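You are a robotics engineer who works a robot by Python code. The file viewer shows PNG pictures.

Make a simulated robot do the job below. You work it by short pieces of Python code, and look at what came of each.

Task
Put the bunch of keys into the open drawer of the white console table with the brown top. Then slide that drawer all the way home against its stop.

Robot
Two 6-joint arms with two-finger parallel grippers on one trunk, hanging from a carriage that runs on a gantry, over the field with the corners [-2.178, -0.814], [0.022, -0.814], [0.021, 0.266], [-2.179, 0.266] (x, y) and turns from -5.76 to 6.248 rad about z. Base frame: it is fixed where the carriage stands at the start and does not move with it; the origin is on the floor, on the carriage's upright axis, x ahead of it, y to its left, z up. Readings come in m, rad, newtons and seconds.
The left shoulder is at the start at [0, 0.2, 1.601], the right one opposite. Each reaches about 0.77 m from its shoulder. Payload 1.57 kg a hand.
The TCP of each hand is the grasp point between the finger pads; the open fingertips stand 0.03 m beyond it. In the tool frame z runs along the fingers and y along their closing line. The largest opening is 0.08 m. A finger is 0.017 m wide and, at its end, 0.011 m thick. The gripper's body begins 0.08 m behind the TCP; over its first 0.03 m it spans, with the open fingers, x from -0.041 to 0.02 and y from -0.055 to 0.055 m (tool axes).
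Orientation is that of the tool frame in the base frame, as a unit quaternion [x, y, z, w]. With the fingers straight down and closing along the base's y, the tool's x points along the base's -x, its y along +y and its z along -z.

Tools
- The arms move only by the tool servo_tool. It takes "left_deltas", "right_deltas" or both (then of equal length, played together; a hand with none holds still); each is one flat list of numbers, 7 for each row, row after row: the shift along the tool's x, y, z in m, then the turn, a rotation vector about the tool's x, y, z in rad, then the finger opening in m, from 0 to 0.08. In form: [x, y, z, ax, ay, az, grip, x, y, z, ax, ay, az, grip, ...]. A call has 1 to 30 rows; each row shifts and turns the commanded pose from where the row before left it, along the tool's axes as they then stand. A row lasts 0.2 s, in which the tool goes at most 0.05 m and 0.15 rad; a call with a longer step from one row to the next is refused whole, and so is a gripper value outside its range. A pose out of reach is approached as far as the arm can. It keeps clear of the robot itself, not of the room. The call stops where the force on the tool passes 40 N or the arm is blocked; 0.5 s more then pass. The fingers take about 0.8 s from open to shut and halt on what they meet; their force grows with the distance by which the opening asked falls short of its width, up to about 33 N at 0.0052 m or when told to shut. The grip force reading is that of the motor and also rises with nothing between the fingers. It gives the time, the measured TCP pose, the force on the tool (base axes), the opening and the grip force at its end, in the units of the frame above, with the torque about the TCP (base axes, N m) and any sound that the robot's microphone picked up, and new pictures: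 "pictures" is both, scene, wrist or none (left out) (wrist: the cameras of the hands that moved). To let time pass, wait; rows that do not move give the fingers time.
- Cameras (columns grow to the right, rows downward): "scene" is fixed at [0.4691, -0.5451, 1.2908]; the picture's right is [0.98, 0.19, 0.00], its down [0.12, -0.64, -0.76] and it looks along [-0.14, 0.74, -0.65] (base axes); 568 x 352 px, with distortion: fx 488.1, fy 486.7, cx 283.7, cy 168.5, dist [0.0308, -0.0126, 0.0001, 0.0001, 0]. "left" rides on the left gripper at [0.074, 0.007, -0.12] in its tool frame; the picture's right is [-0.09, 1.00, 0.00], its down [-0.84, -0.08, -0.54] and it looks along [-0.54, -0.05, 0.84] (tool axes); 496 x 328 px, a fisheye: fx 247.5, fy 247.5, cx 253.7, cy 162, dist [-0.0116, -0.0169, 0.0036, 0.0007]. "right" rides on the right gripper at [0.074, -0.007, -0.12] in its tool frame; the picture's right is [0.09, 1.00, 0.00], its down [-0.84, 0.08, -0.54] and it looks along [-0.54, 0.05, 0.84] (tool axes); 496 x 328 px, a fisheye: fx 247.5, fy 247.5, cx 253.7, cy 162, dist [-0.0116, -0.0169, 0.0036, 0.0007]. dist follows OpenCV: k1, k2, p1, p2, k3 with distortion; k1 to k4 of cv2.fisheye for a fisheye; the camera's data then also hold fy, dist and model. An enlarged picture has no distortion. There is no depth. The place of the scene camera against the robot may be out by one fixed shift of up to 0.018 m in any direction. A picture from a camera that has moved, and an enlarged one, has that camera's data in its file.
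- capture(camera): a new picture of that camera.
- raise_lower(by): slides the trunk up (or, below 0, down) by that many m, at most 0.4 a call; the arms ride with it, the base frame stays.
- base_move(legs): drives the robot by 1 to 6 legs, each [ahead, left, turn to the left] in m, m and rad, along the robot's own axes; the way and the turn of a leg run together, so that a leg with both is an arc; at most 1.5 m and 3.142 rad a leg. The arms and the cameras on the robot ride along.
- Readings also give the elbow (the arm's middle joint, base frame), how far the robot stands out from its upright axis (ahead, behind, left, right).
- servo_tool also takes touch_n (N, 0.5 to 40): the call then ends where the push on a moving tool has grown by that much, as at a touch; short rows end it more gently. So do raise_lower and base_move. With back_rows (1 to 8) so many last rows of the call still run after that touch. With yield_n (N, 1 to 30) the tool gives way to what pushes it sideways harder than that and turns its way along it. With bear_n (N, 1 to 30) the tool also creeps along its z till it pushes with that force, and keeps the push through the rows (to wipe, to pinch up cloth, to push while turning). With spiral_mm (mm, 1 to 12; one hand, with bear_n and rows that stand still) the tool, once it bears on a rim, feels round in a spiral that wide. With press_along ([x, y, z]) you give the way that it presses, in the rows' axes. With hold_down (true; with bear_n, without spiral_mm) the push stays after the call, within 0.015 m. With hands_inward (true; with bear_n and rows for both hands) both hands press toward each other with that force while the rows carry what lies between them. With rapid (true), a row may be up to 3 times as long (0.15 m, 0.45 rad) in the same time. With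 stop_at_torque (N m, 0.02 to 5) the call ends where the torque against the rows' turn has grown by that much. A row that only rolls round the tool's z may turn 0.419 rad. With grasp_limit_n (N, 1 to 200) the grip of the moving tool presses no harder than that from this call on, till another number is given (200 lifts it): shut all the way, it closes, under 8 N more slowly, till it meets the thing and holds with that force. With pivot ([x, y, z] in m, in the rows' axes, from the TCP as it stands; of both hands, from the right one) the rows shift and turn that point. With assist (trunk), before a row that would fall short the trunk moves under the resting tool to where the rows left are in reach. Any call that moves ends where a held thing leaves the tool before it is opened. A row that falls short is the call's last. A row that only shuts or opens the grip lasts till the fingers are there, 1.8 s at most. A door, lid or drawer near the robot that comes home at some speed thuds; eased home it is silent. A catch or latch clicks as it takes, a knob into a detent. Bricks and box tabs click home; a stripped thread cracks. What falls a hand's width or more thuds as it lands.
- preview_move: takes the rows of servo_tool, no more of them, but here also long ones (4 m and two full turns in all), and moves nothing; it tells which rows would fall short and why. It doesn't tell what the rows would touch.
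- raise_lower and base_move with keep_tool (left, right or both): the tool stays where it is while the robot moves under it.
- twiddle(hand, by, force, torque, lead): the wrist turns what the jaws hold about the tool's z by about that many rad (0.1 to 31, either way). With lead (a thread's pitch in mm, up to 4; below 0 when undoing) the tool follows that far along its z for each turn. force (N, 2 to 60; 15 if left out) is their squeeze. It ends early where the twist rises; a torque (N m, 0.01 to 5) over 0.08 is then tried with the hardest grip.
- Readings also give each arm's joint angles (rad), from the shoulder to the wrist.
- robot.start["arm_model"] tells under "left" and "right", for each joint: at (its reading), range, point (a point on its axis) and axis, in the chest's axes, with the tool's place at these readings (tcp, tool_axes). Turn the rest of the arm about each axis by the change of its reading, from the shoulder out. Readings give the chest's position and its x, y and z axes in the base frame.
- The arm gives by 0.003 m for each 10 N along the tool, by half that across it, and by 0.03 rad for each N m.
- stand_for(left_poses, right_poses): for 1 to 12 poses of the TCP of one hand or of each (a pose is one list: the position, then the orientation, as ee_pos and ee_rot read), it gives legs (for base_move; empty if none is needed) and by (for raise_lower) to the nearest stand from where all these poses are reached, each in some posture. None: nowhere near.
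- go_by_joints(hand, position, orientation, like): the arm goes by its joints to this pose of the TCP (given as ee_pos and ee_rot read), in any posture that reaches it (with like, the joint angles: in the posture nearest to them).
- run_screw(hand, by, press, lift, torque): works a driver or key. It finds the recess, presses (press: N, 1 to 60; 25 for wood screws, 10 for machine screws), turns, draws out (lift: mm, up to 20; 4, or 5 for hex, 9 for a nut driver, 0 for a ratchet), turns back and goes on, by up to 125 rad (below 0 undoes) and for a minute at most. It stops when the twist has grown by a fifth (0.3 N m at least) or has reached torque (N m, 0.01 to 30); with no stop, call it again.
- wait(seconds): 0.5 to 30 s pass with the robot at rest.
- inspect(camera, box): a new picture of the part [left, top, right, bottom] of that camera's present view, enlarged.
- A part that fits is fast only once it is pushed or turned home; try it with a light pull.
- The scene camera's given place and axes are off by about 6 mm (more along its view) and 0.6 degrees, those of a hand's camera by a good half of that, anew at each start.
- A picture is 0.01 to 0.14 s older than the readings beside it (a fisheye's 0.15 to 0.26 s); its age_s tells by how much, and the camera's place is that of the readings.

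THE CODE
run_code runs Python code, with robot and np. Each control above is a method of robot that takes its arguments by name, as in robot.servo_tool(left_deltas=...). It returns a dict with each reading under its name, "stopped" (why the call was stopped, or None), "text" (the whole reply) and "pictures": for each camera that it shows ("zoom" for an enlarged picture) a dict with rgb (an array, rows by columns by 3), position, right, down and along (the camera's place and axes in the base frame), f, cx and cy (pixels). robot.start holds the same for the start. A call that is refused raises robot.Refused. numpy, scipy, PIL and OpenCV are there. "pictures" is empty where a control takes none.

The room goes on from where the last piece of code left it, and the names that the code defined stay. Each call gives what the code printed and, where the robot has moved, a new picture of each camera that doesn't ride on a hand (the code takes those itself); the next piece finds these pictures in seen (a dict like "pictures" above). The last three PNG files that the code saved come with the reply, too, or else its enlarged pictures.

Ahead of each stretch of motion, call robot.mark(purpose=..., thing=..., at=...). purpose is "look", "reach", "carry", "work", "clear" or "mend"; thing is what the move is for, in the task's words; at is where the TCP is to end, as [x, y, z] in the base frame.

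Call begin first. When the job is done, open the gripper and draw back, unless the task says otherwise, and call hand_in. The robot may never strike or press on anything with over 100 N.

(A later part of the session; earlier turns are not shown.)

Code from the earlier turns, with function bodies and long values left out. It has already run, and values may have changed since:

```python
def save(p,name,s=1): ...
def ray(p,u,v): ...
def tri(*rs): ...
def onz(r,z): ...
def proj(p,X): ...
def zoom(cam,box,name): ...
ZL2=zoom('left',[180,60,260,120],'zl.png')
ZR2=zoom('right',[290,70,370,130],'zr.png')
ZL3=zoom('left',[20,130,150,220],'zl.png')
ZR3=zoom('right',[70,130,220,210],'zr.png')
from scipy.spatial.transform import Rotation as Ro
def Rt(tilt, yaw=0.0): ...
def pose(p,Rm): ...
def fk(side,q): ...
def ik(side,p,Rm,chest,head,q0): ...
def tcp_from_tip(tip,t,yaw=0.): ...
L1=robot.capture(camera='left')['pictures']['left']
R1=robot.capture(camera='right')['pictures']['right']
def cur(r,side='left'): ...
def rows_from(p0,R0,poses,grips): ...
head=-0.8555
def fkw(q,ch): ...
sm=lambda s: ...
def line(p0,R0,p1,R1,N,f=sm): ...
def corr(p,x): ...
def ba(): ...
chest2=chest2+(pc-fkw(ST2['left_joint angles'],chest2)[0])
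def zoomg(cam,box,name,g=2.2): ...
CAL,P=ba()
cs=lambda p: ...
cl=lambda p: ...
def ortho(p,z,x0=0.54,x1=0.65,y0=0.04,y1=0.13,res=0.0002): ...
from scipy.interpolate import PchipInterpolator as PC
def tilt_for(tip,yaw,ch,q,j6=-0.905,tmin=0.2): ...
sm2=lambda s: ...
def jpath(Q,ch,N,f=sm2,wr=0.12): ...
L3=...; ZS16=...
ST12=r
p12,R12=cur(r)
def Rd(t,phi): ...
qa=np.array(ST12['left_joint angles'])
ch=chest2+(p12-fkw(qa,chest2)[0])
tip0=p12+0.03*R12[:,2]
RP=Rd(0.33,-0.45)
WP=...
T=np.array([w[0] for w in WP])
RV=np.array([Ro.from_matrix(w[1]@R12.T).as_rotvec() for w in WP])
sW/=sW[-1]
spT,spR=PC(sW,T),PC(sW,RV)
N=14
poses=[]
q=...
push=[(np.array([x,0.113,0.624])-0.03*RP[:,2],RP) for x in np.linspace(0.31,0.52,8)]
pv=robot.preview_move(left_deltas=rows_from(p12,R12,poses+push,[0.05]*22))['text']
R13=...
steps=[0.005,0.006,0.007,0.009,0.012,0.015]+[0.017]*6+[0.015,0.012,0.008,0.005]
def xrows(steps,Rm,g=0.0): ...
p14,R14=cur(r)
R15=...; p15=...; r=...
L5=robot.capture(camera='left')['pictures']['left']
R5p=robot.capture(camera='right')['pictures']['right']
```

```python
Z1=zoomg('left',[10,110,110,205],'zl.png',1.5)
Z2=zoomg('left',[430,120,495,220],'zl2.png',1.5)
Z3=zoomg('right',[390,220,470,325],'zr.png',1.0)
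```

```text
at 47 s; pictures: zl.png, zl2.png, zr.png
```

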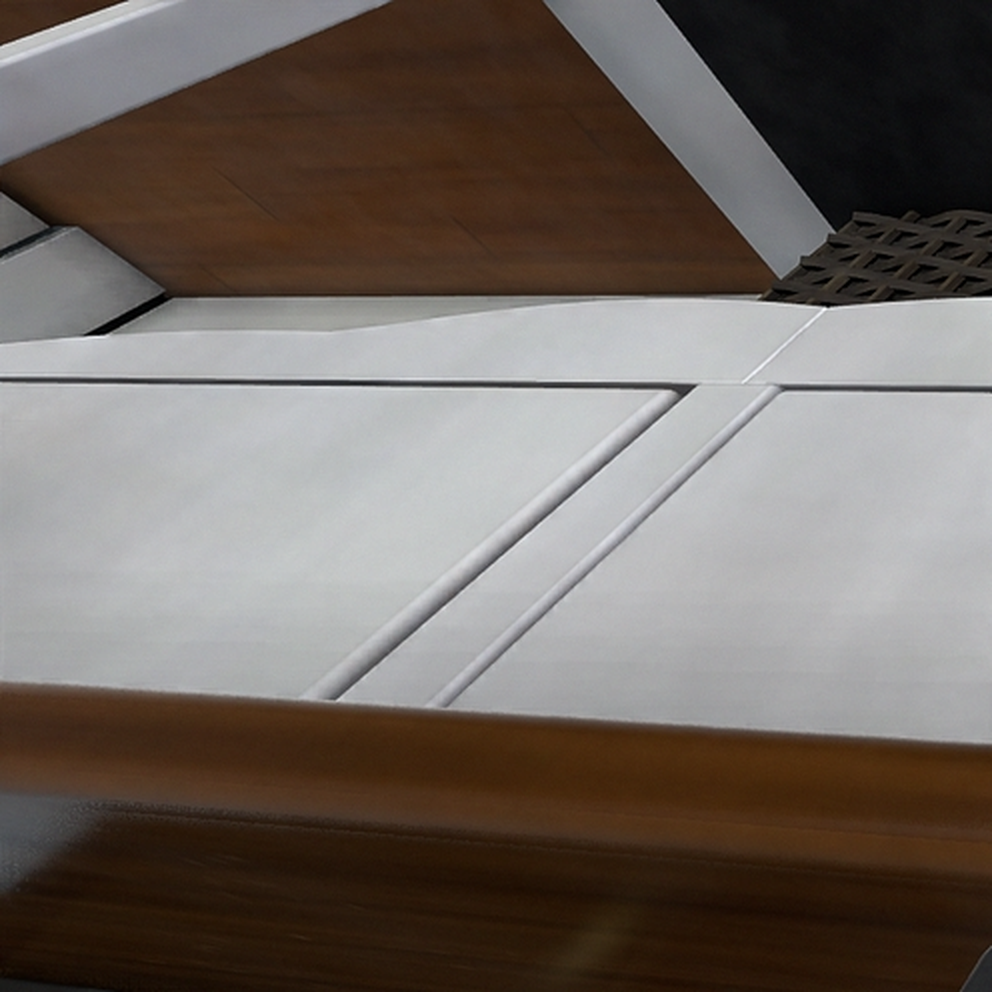

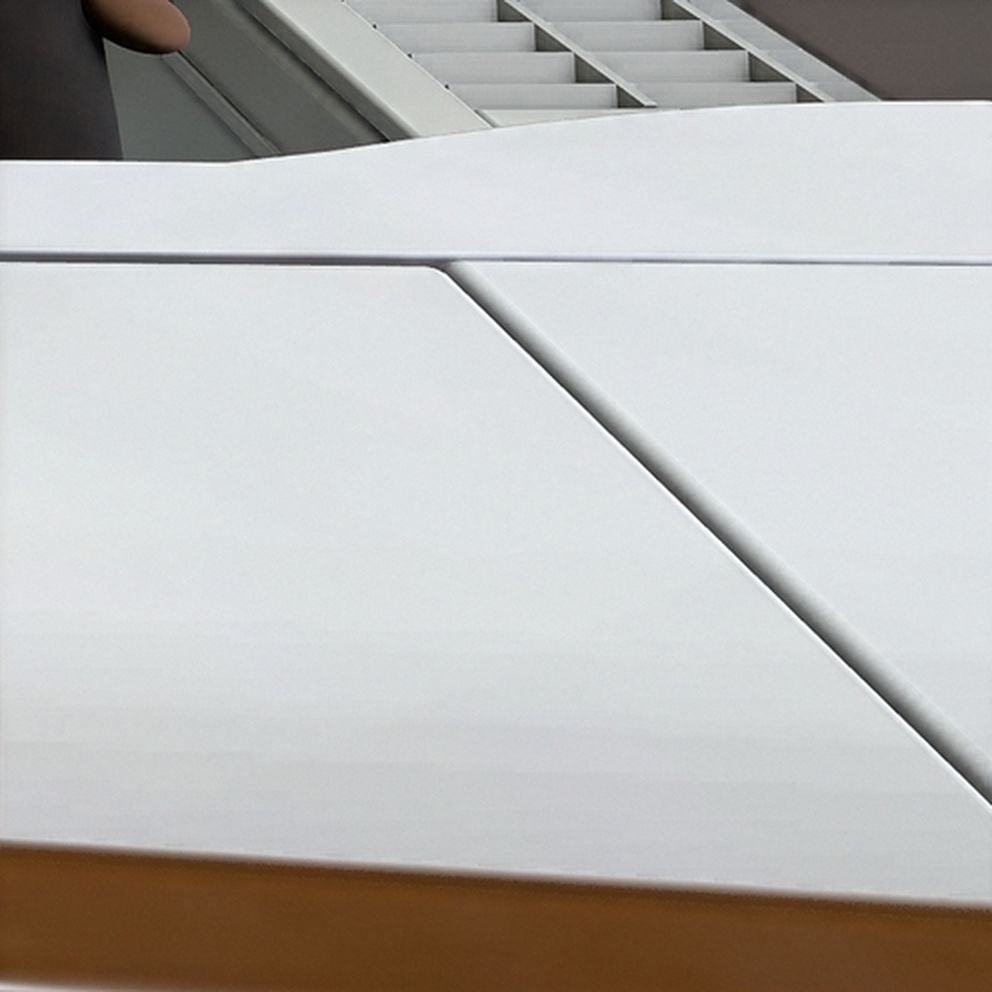

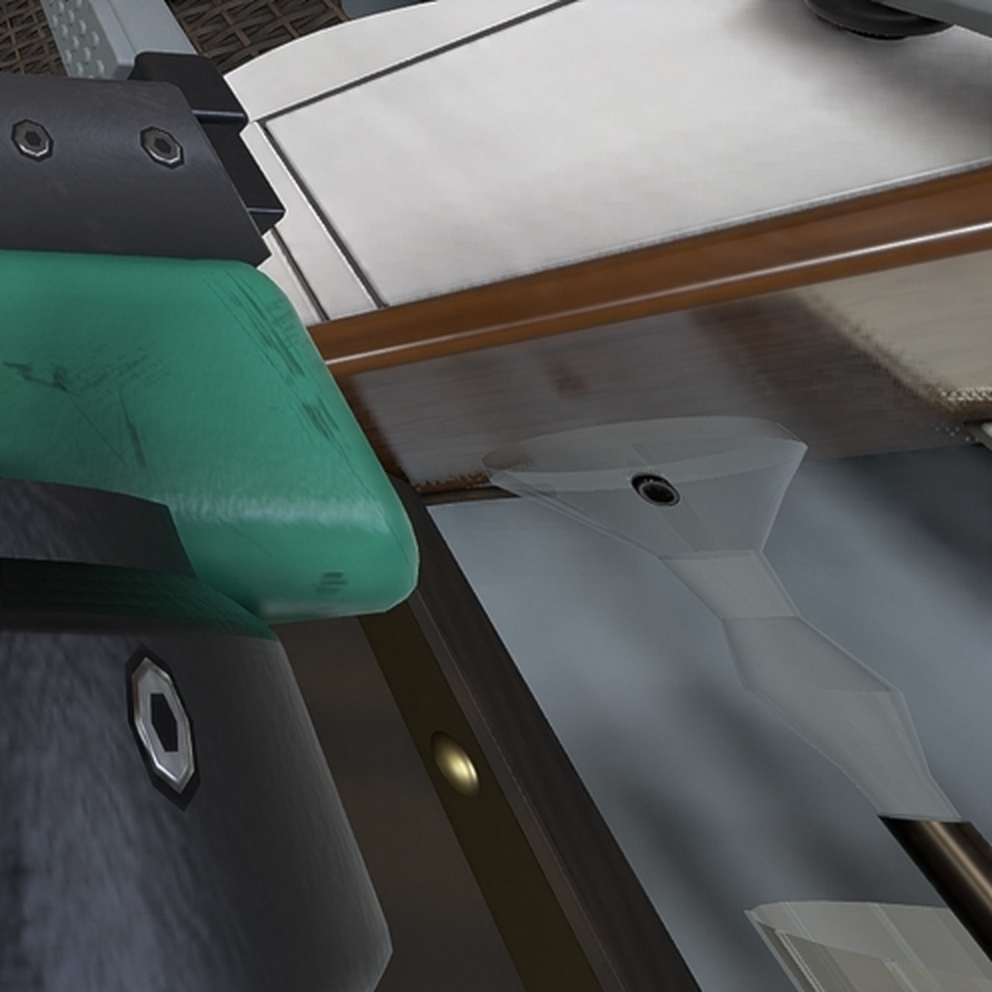

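```python
pe=p15+np.array([-0.12,0.01,0.035])
poses=line(p15,R15,pe,R15,6)
rows=rows_from(p15,R15,poses,[0.0,0.0]+[0.08]*4)
pv=robot.preview_move(left_deltas=rows)['text'];print(pv)
if pv.startswith('every row'):
    robot.mark(purpose='clear',thing='drawer',at=[float(x) for x in pe])
    r=robot.servo_tool(left_deltas=rows);print(r['text'])
L6=robot.capture(camera='left')['pictures']['left'];save(L6,'l.png',2)
Z4=zoomg('right',[390,220,470,325],'zr.png',1.0)
Z5=zoomg('left',[20,160,170,260],'zl.png',1.5)
```

```text
every row is in reach
time_s: 49.1
left_ee_pos: [0.3767, 0.1293, 0.6856]
left_ee_rot: [-0.008, 0.989, -0.068, 0.135]
left_ft_force: [0.6, 0.1, -0.5]
left_wrist_torque: [0.02, -0.02, 0.01]
left_width: 0.0798
left_grip_force: 0.1
left_joint angles: [0.417, -0.239, 0.0, 1.47, 0.007, -0.927, 0.454]
left_elbow: [0.1276, 0.2518, 1.0078]
right_ee_pos: [0.1667, -0.1254, 0.6586]
right_ee_rot: [0.415, 0.91, -0.001, 0.0]
right_ft_force: [-0.2, -0.3, -0.9]
right_wrist_torque: [0.01, 0.0, 0.04]
right_width: 0.0799
right_grip_force: 0.1
right_joint angles: [-0.552, 0.394, 0.0, 0.564, 0.0, -0.958, 0.552]
right_elbow: [-0.0004, -0.0743, 1.0451]
left joints allow a turn about the tool's z of: [3.316, -2.443]
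trunk travel left (down, up): [-0.312, 0.324]
robot x, y, heading: [0.0127, 0.1007, -0.851]
stands out: [0.323, 0.105, 0.337, 0.286]
chest position: [0.0102, 0.1011, 1.3114]
chest axes: [[0.6556, -0.7551, 0.0], [0.7551, 0.6556, 0.0], [0.0, 0.0, 1.0]]
at 49 s; pictures: scene, l.png, zr.png, zl.png
```

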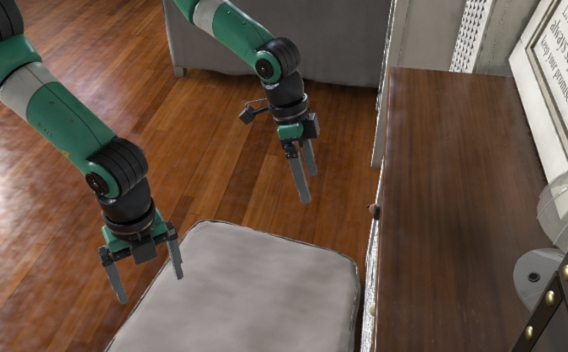

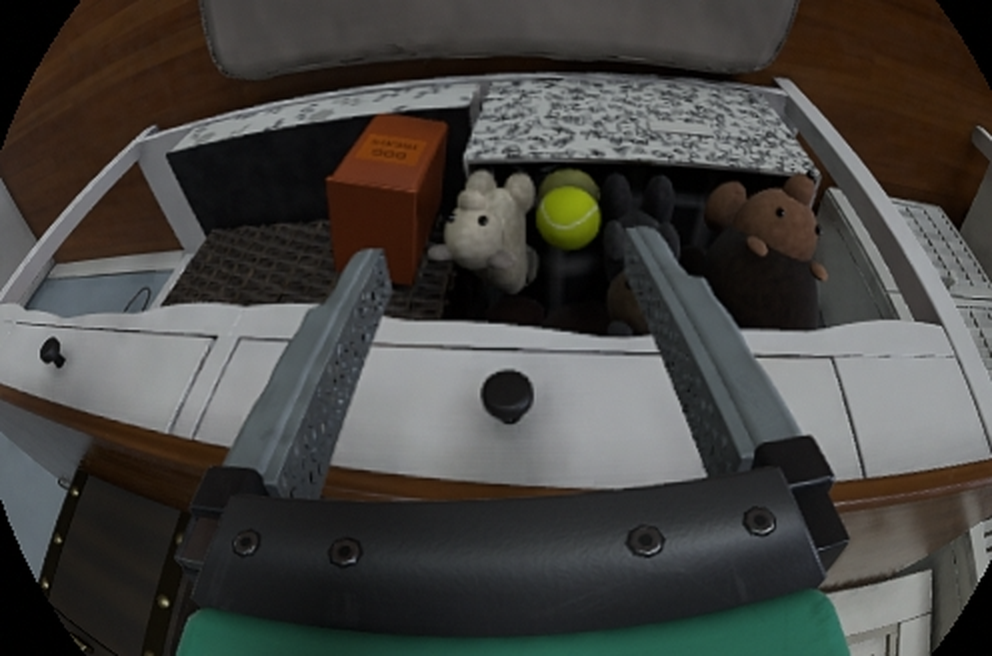

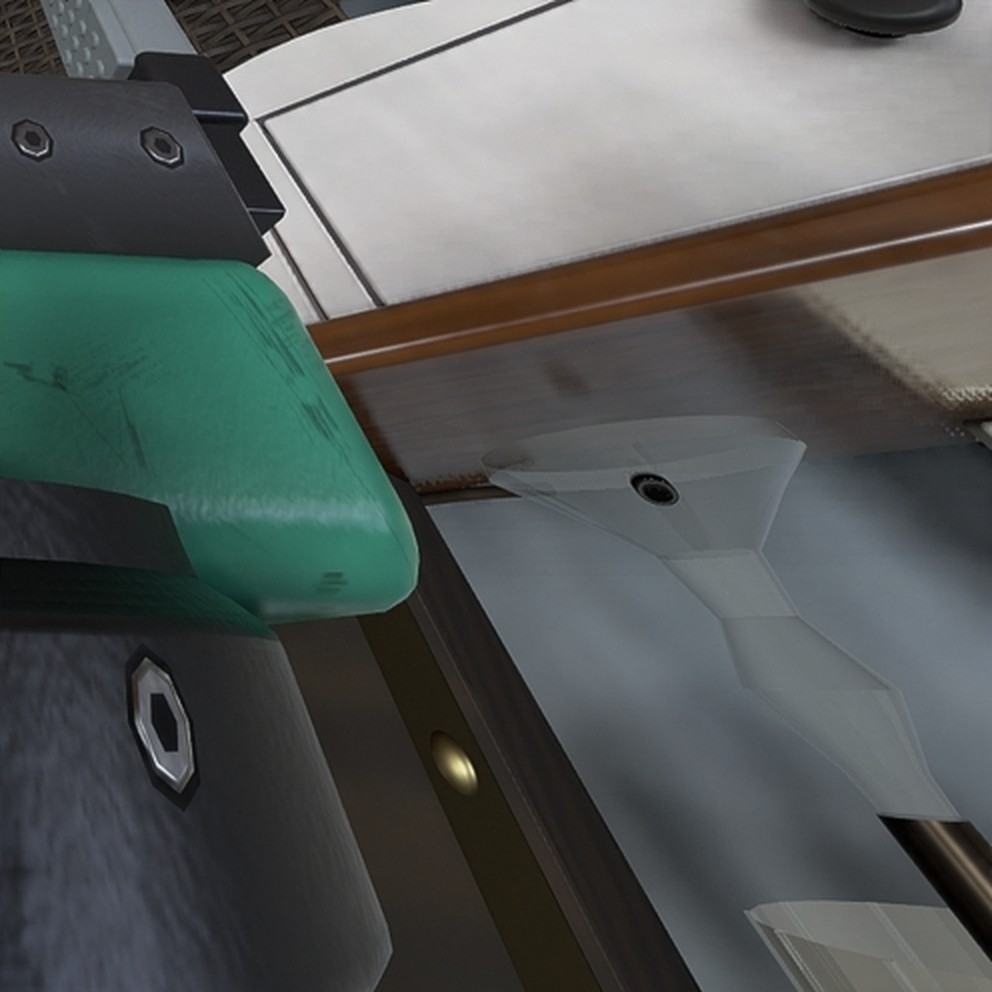

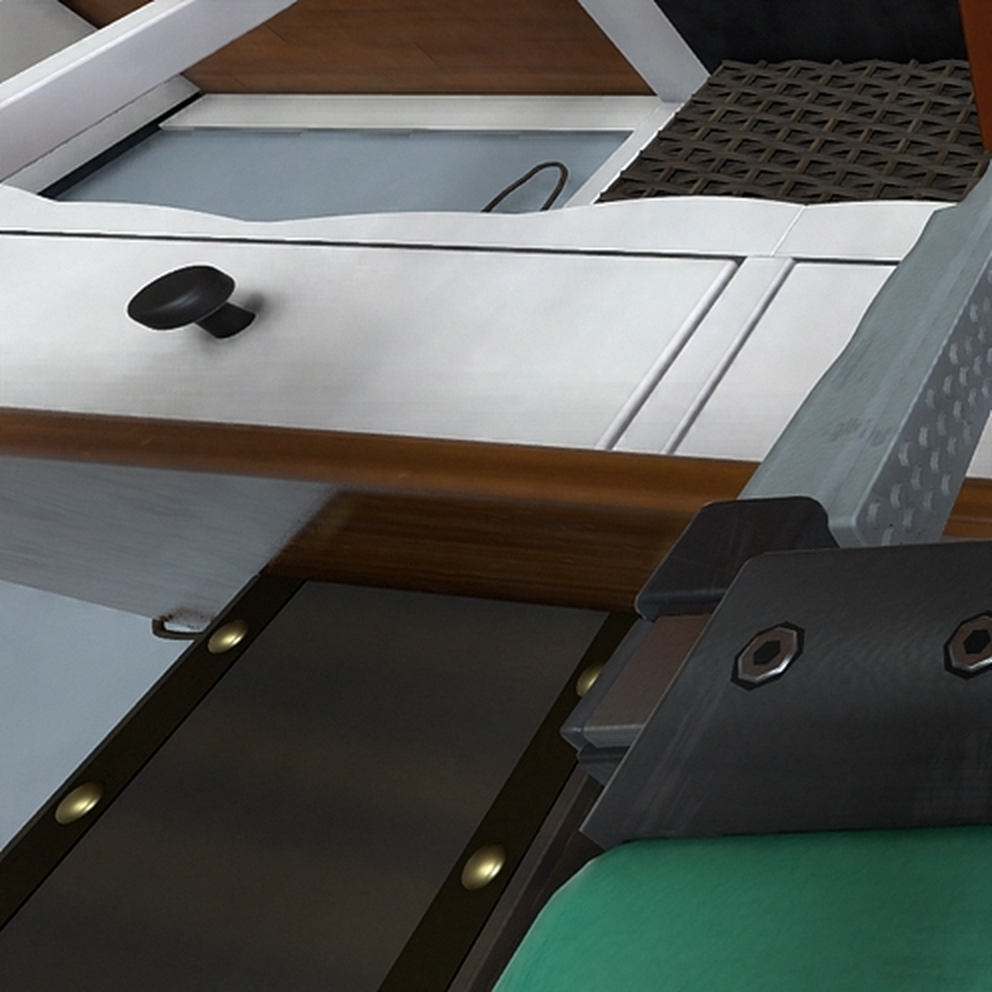

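Request:
hand_in()

```text
Handed in.
```

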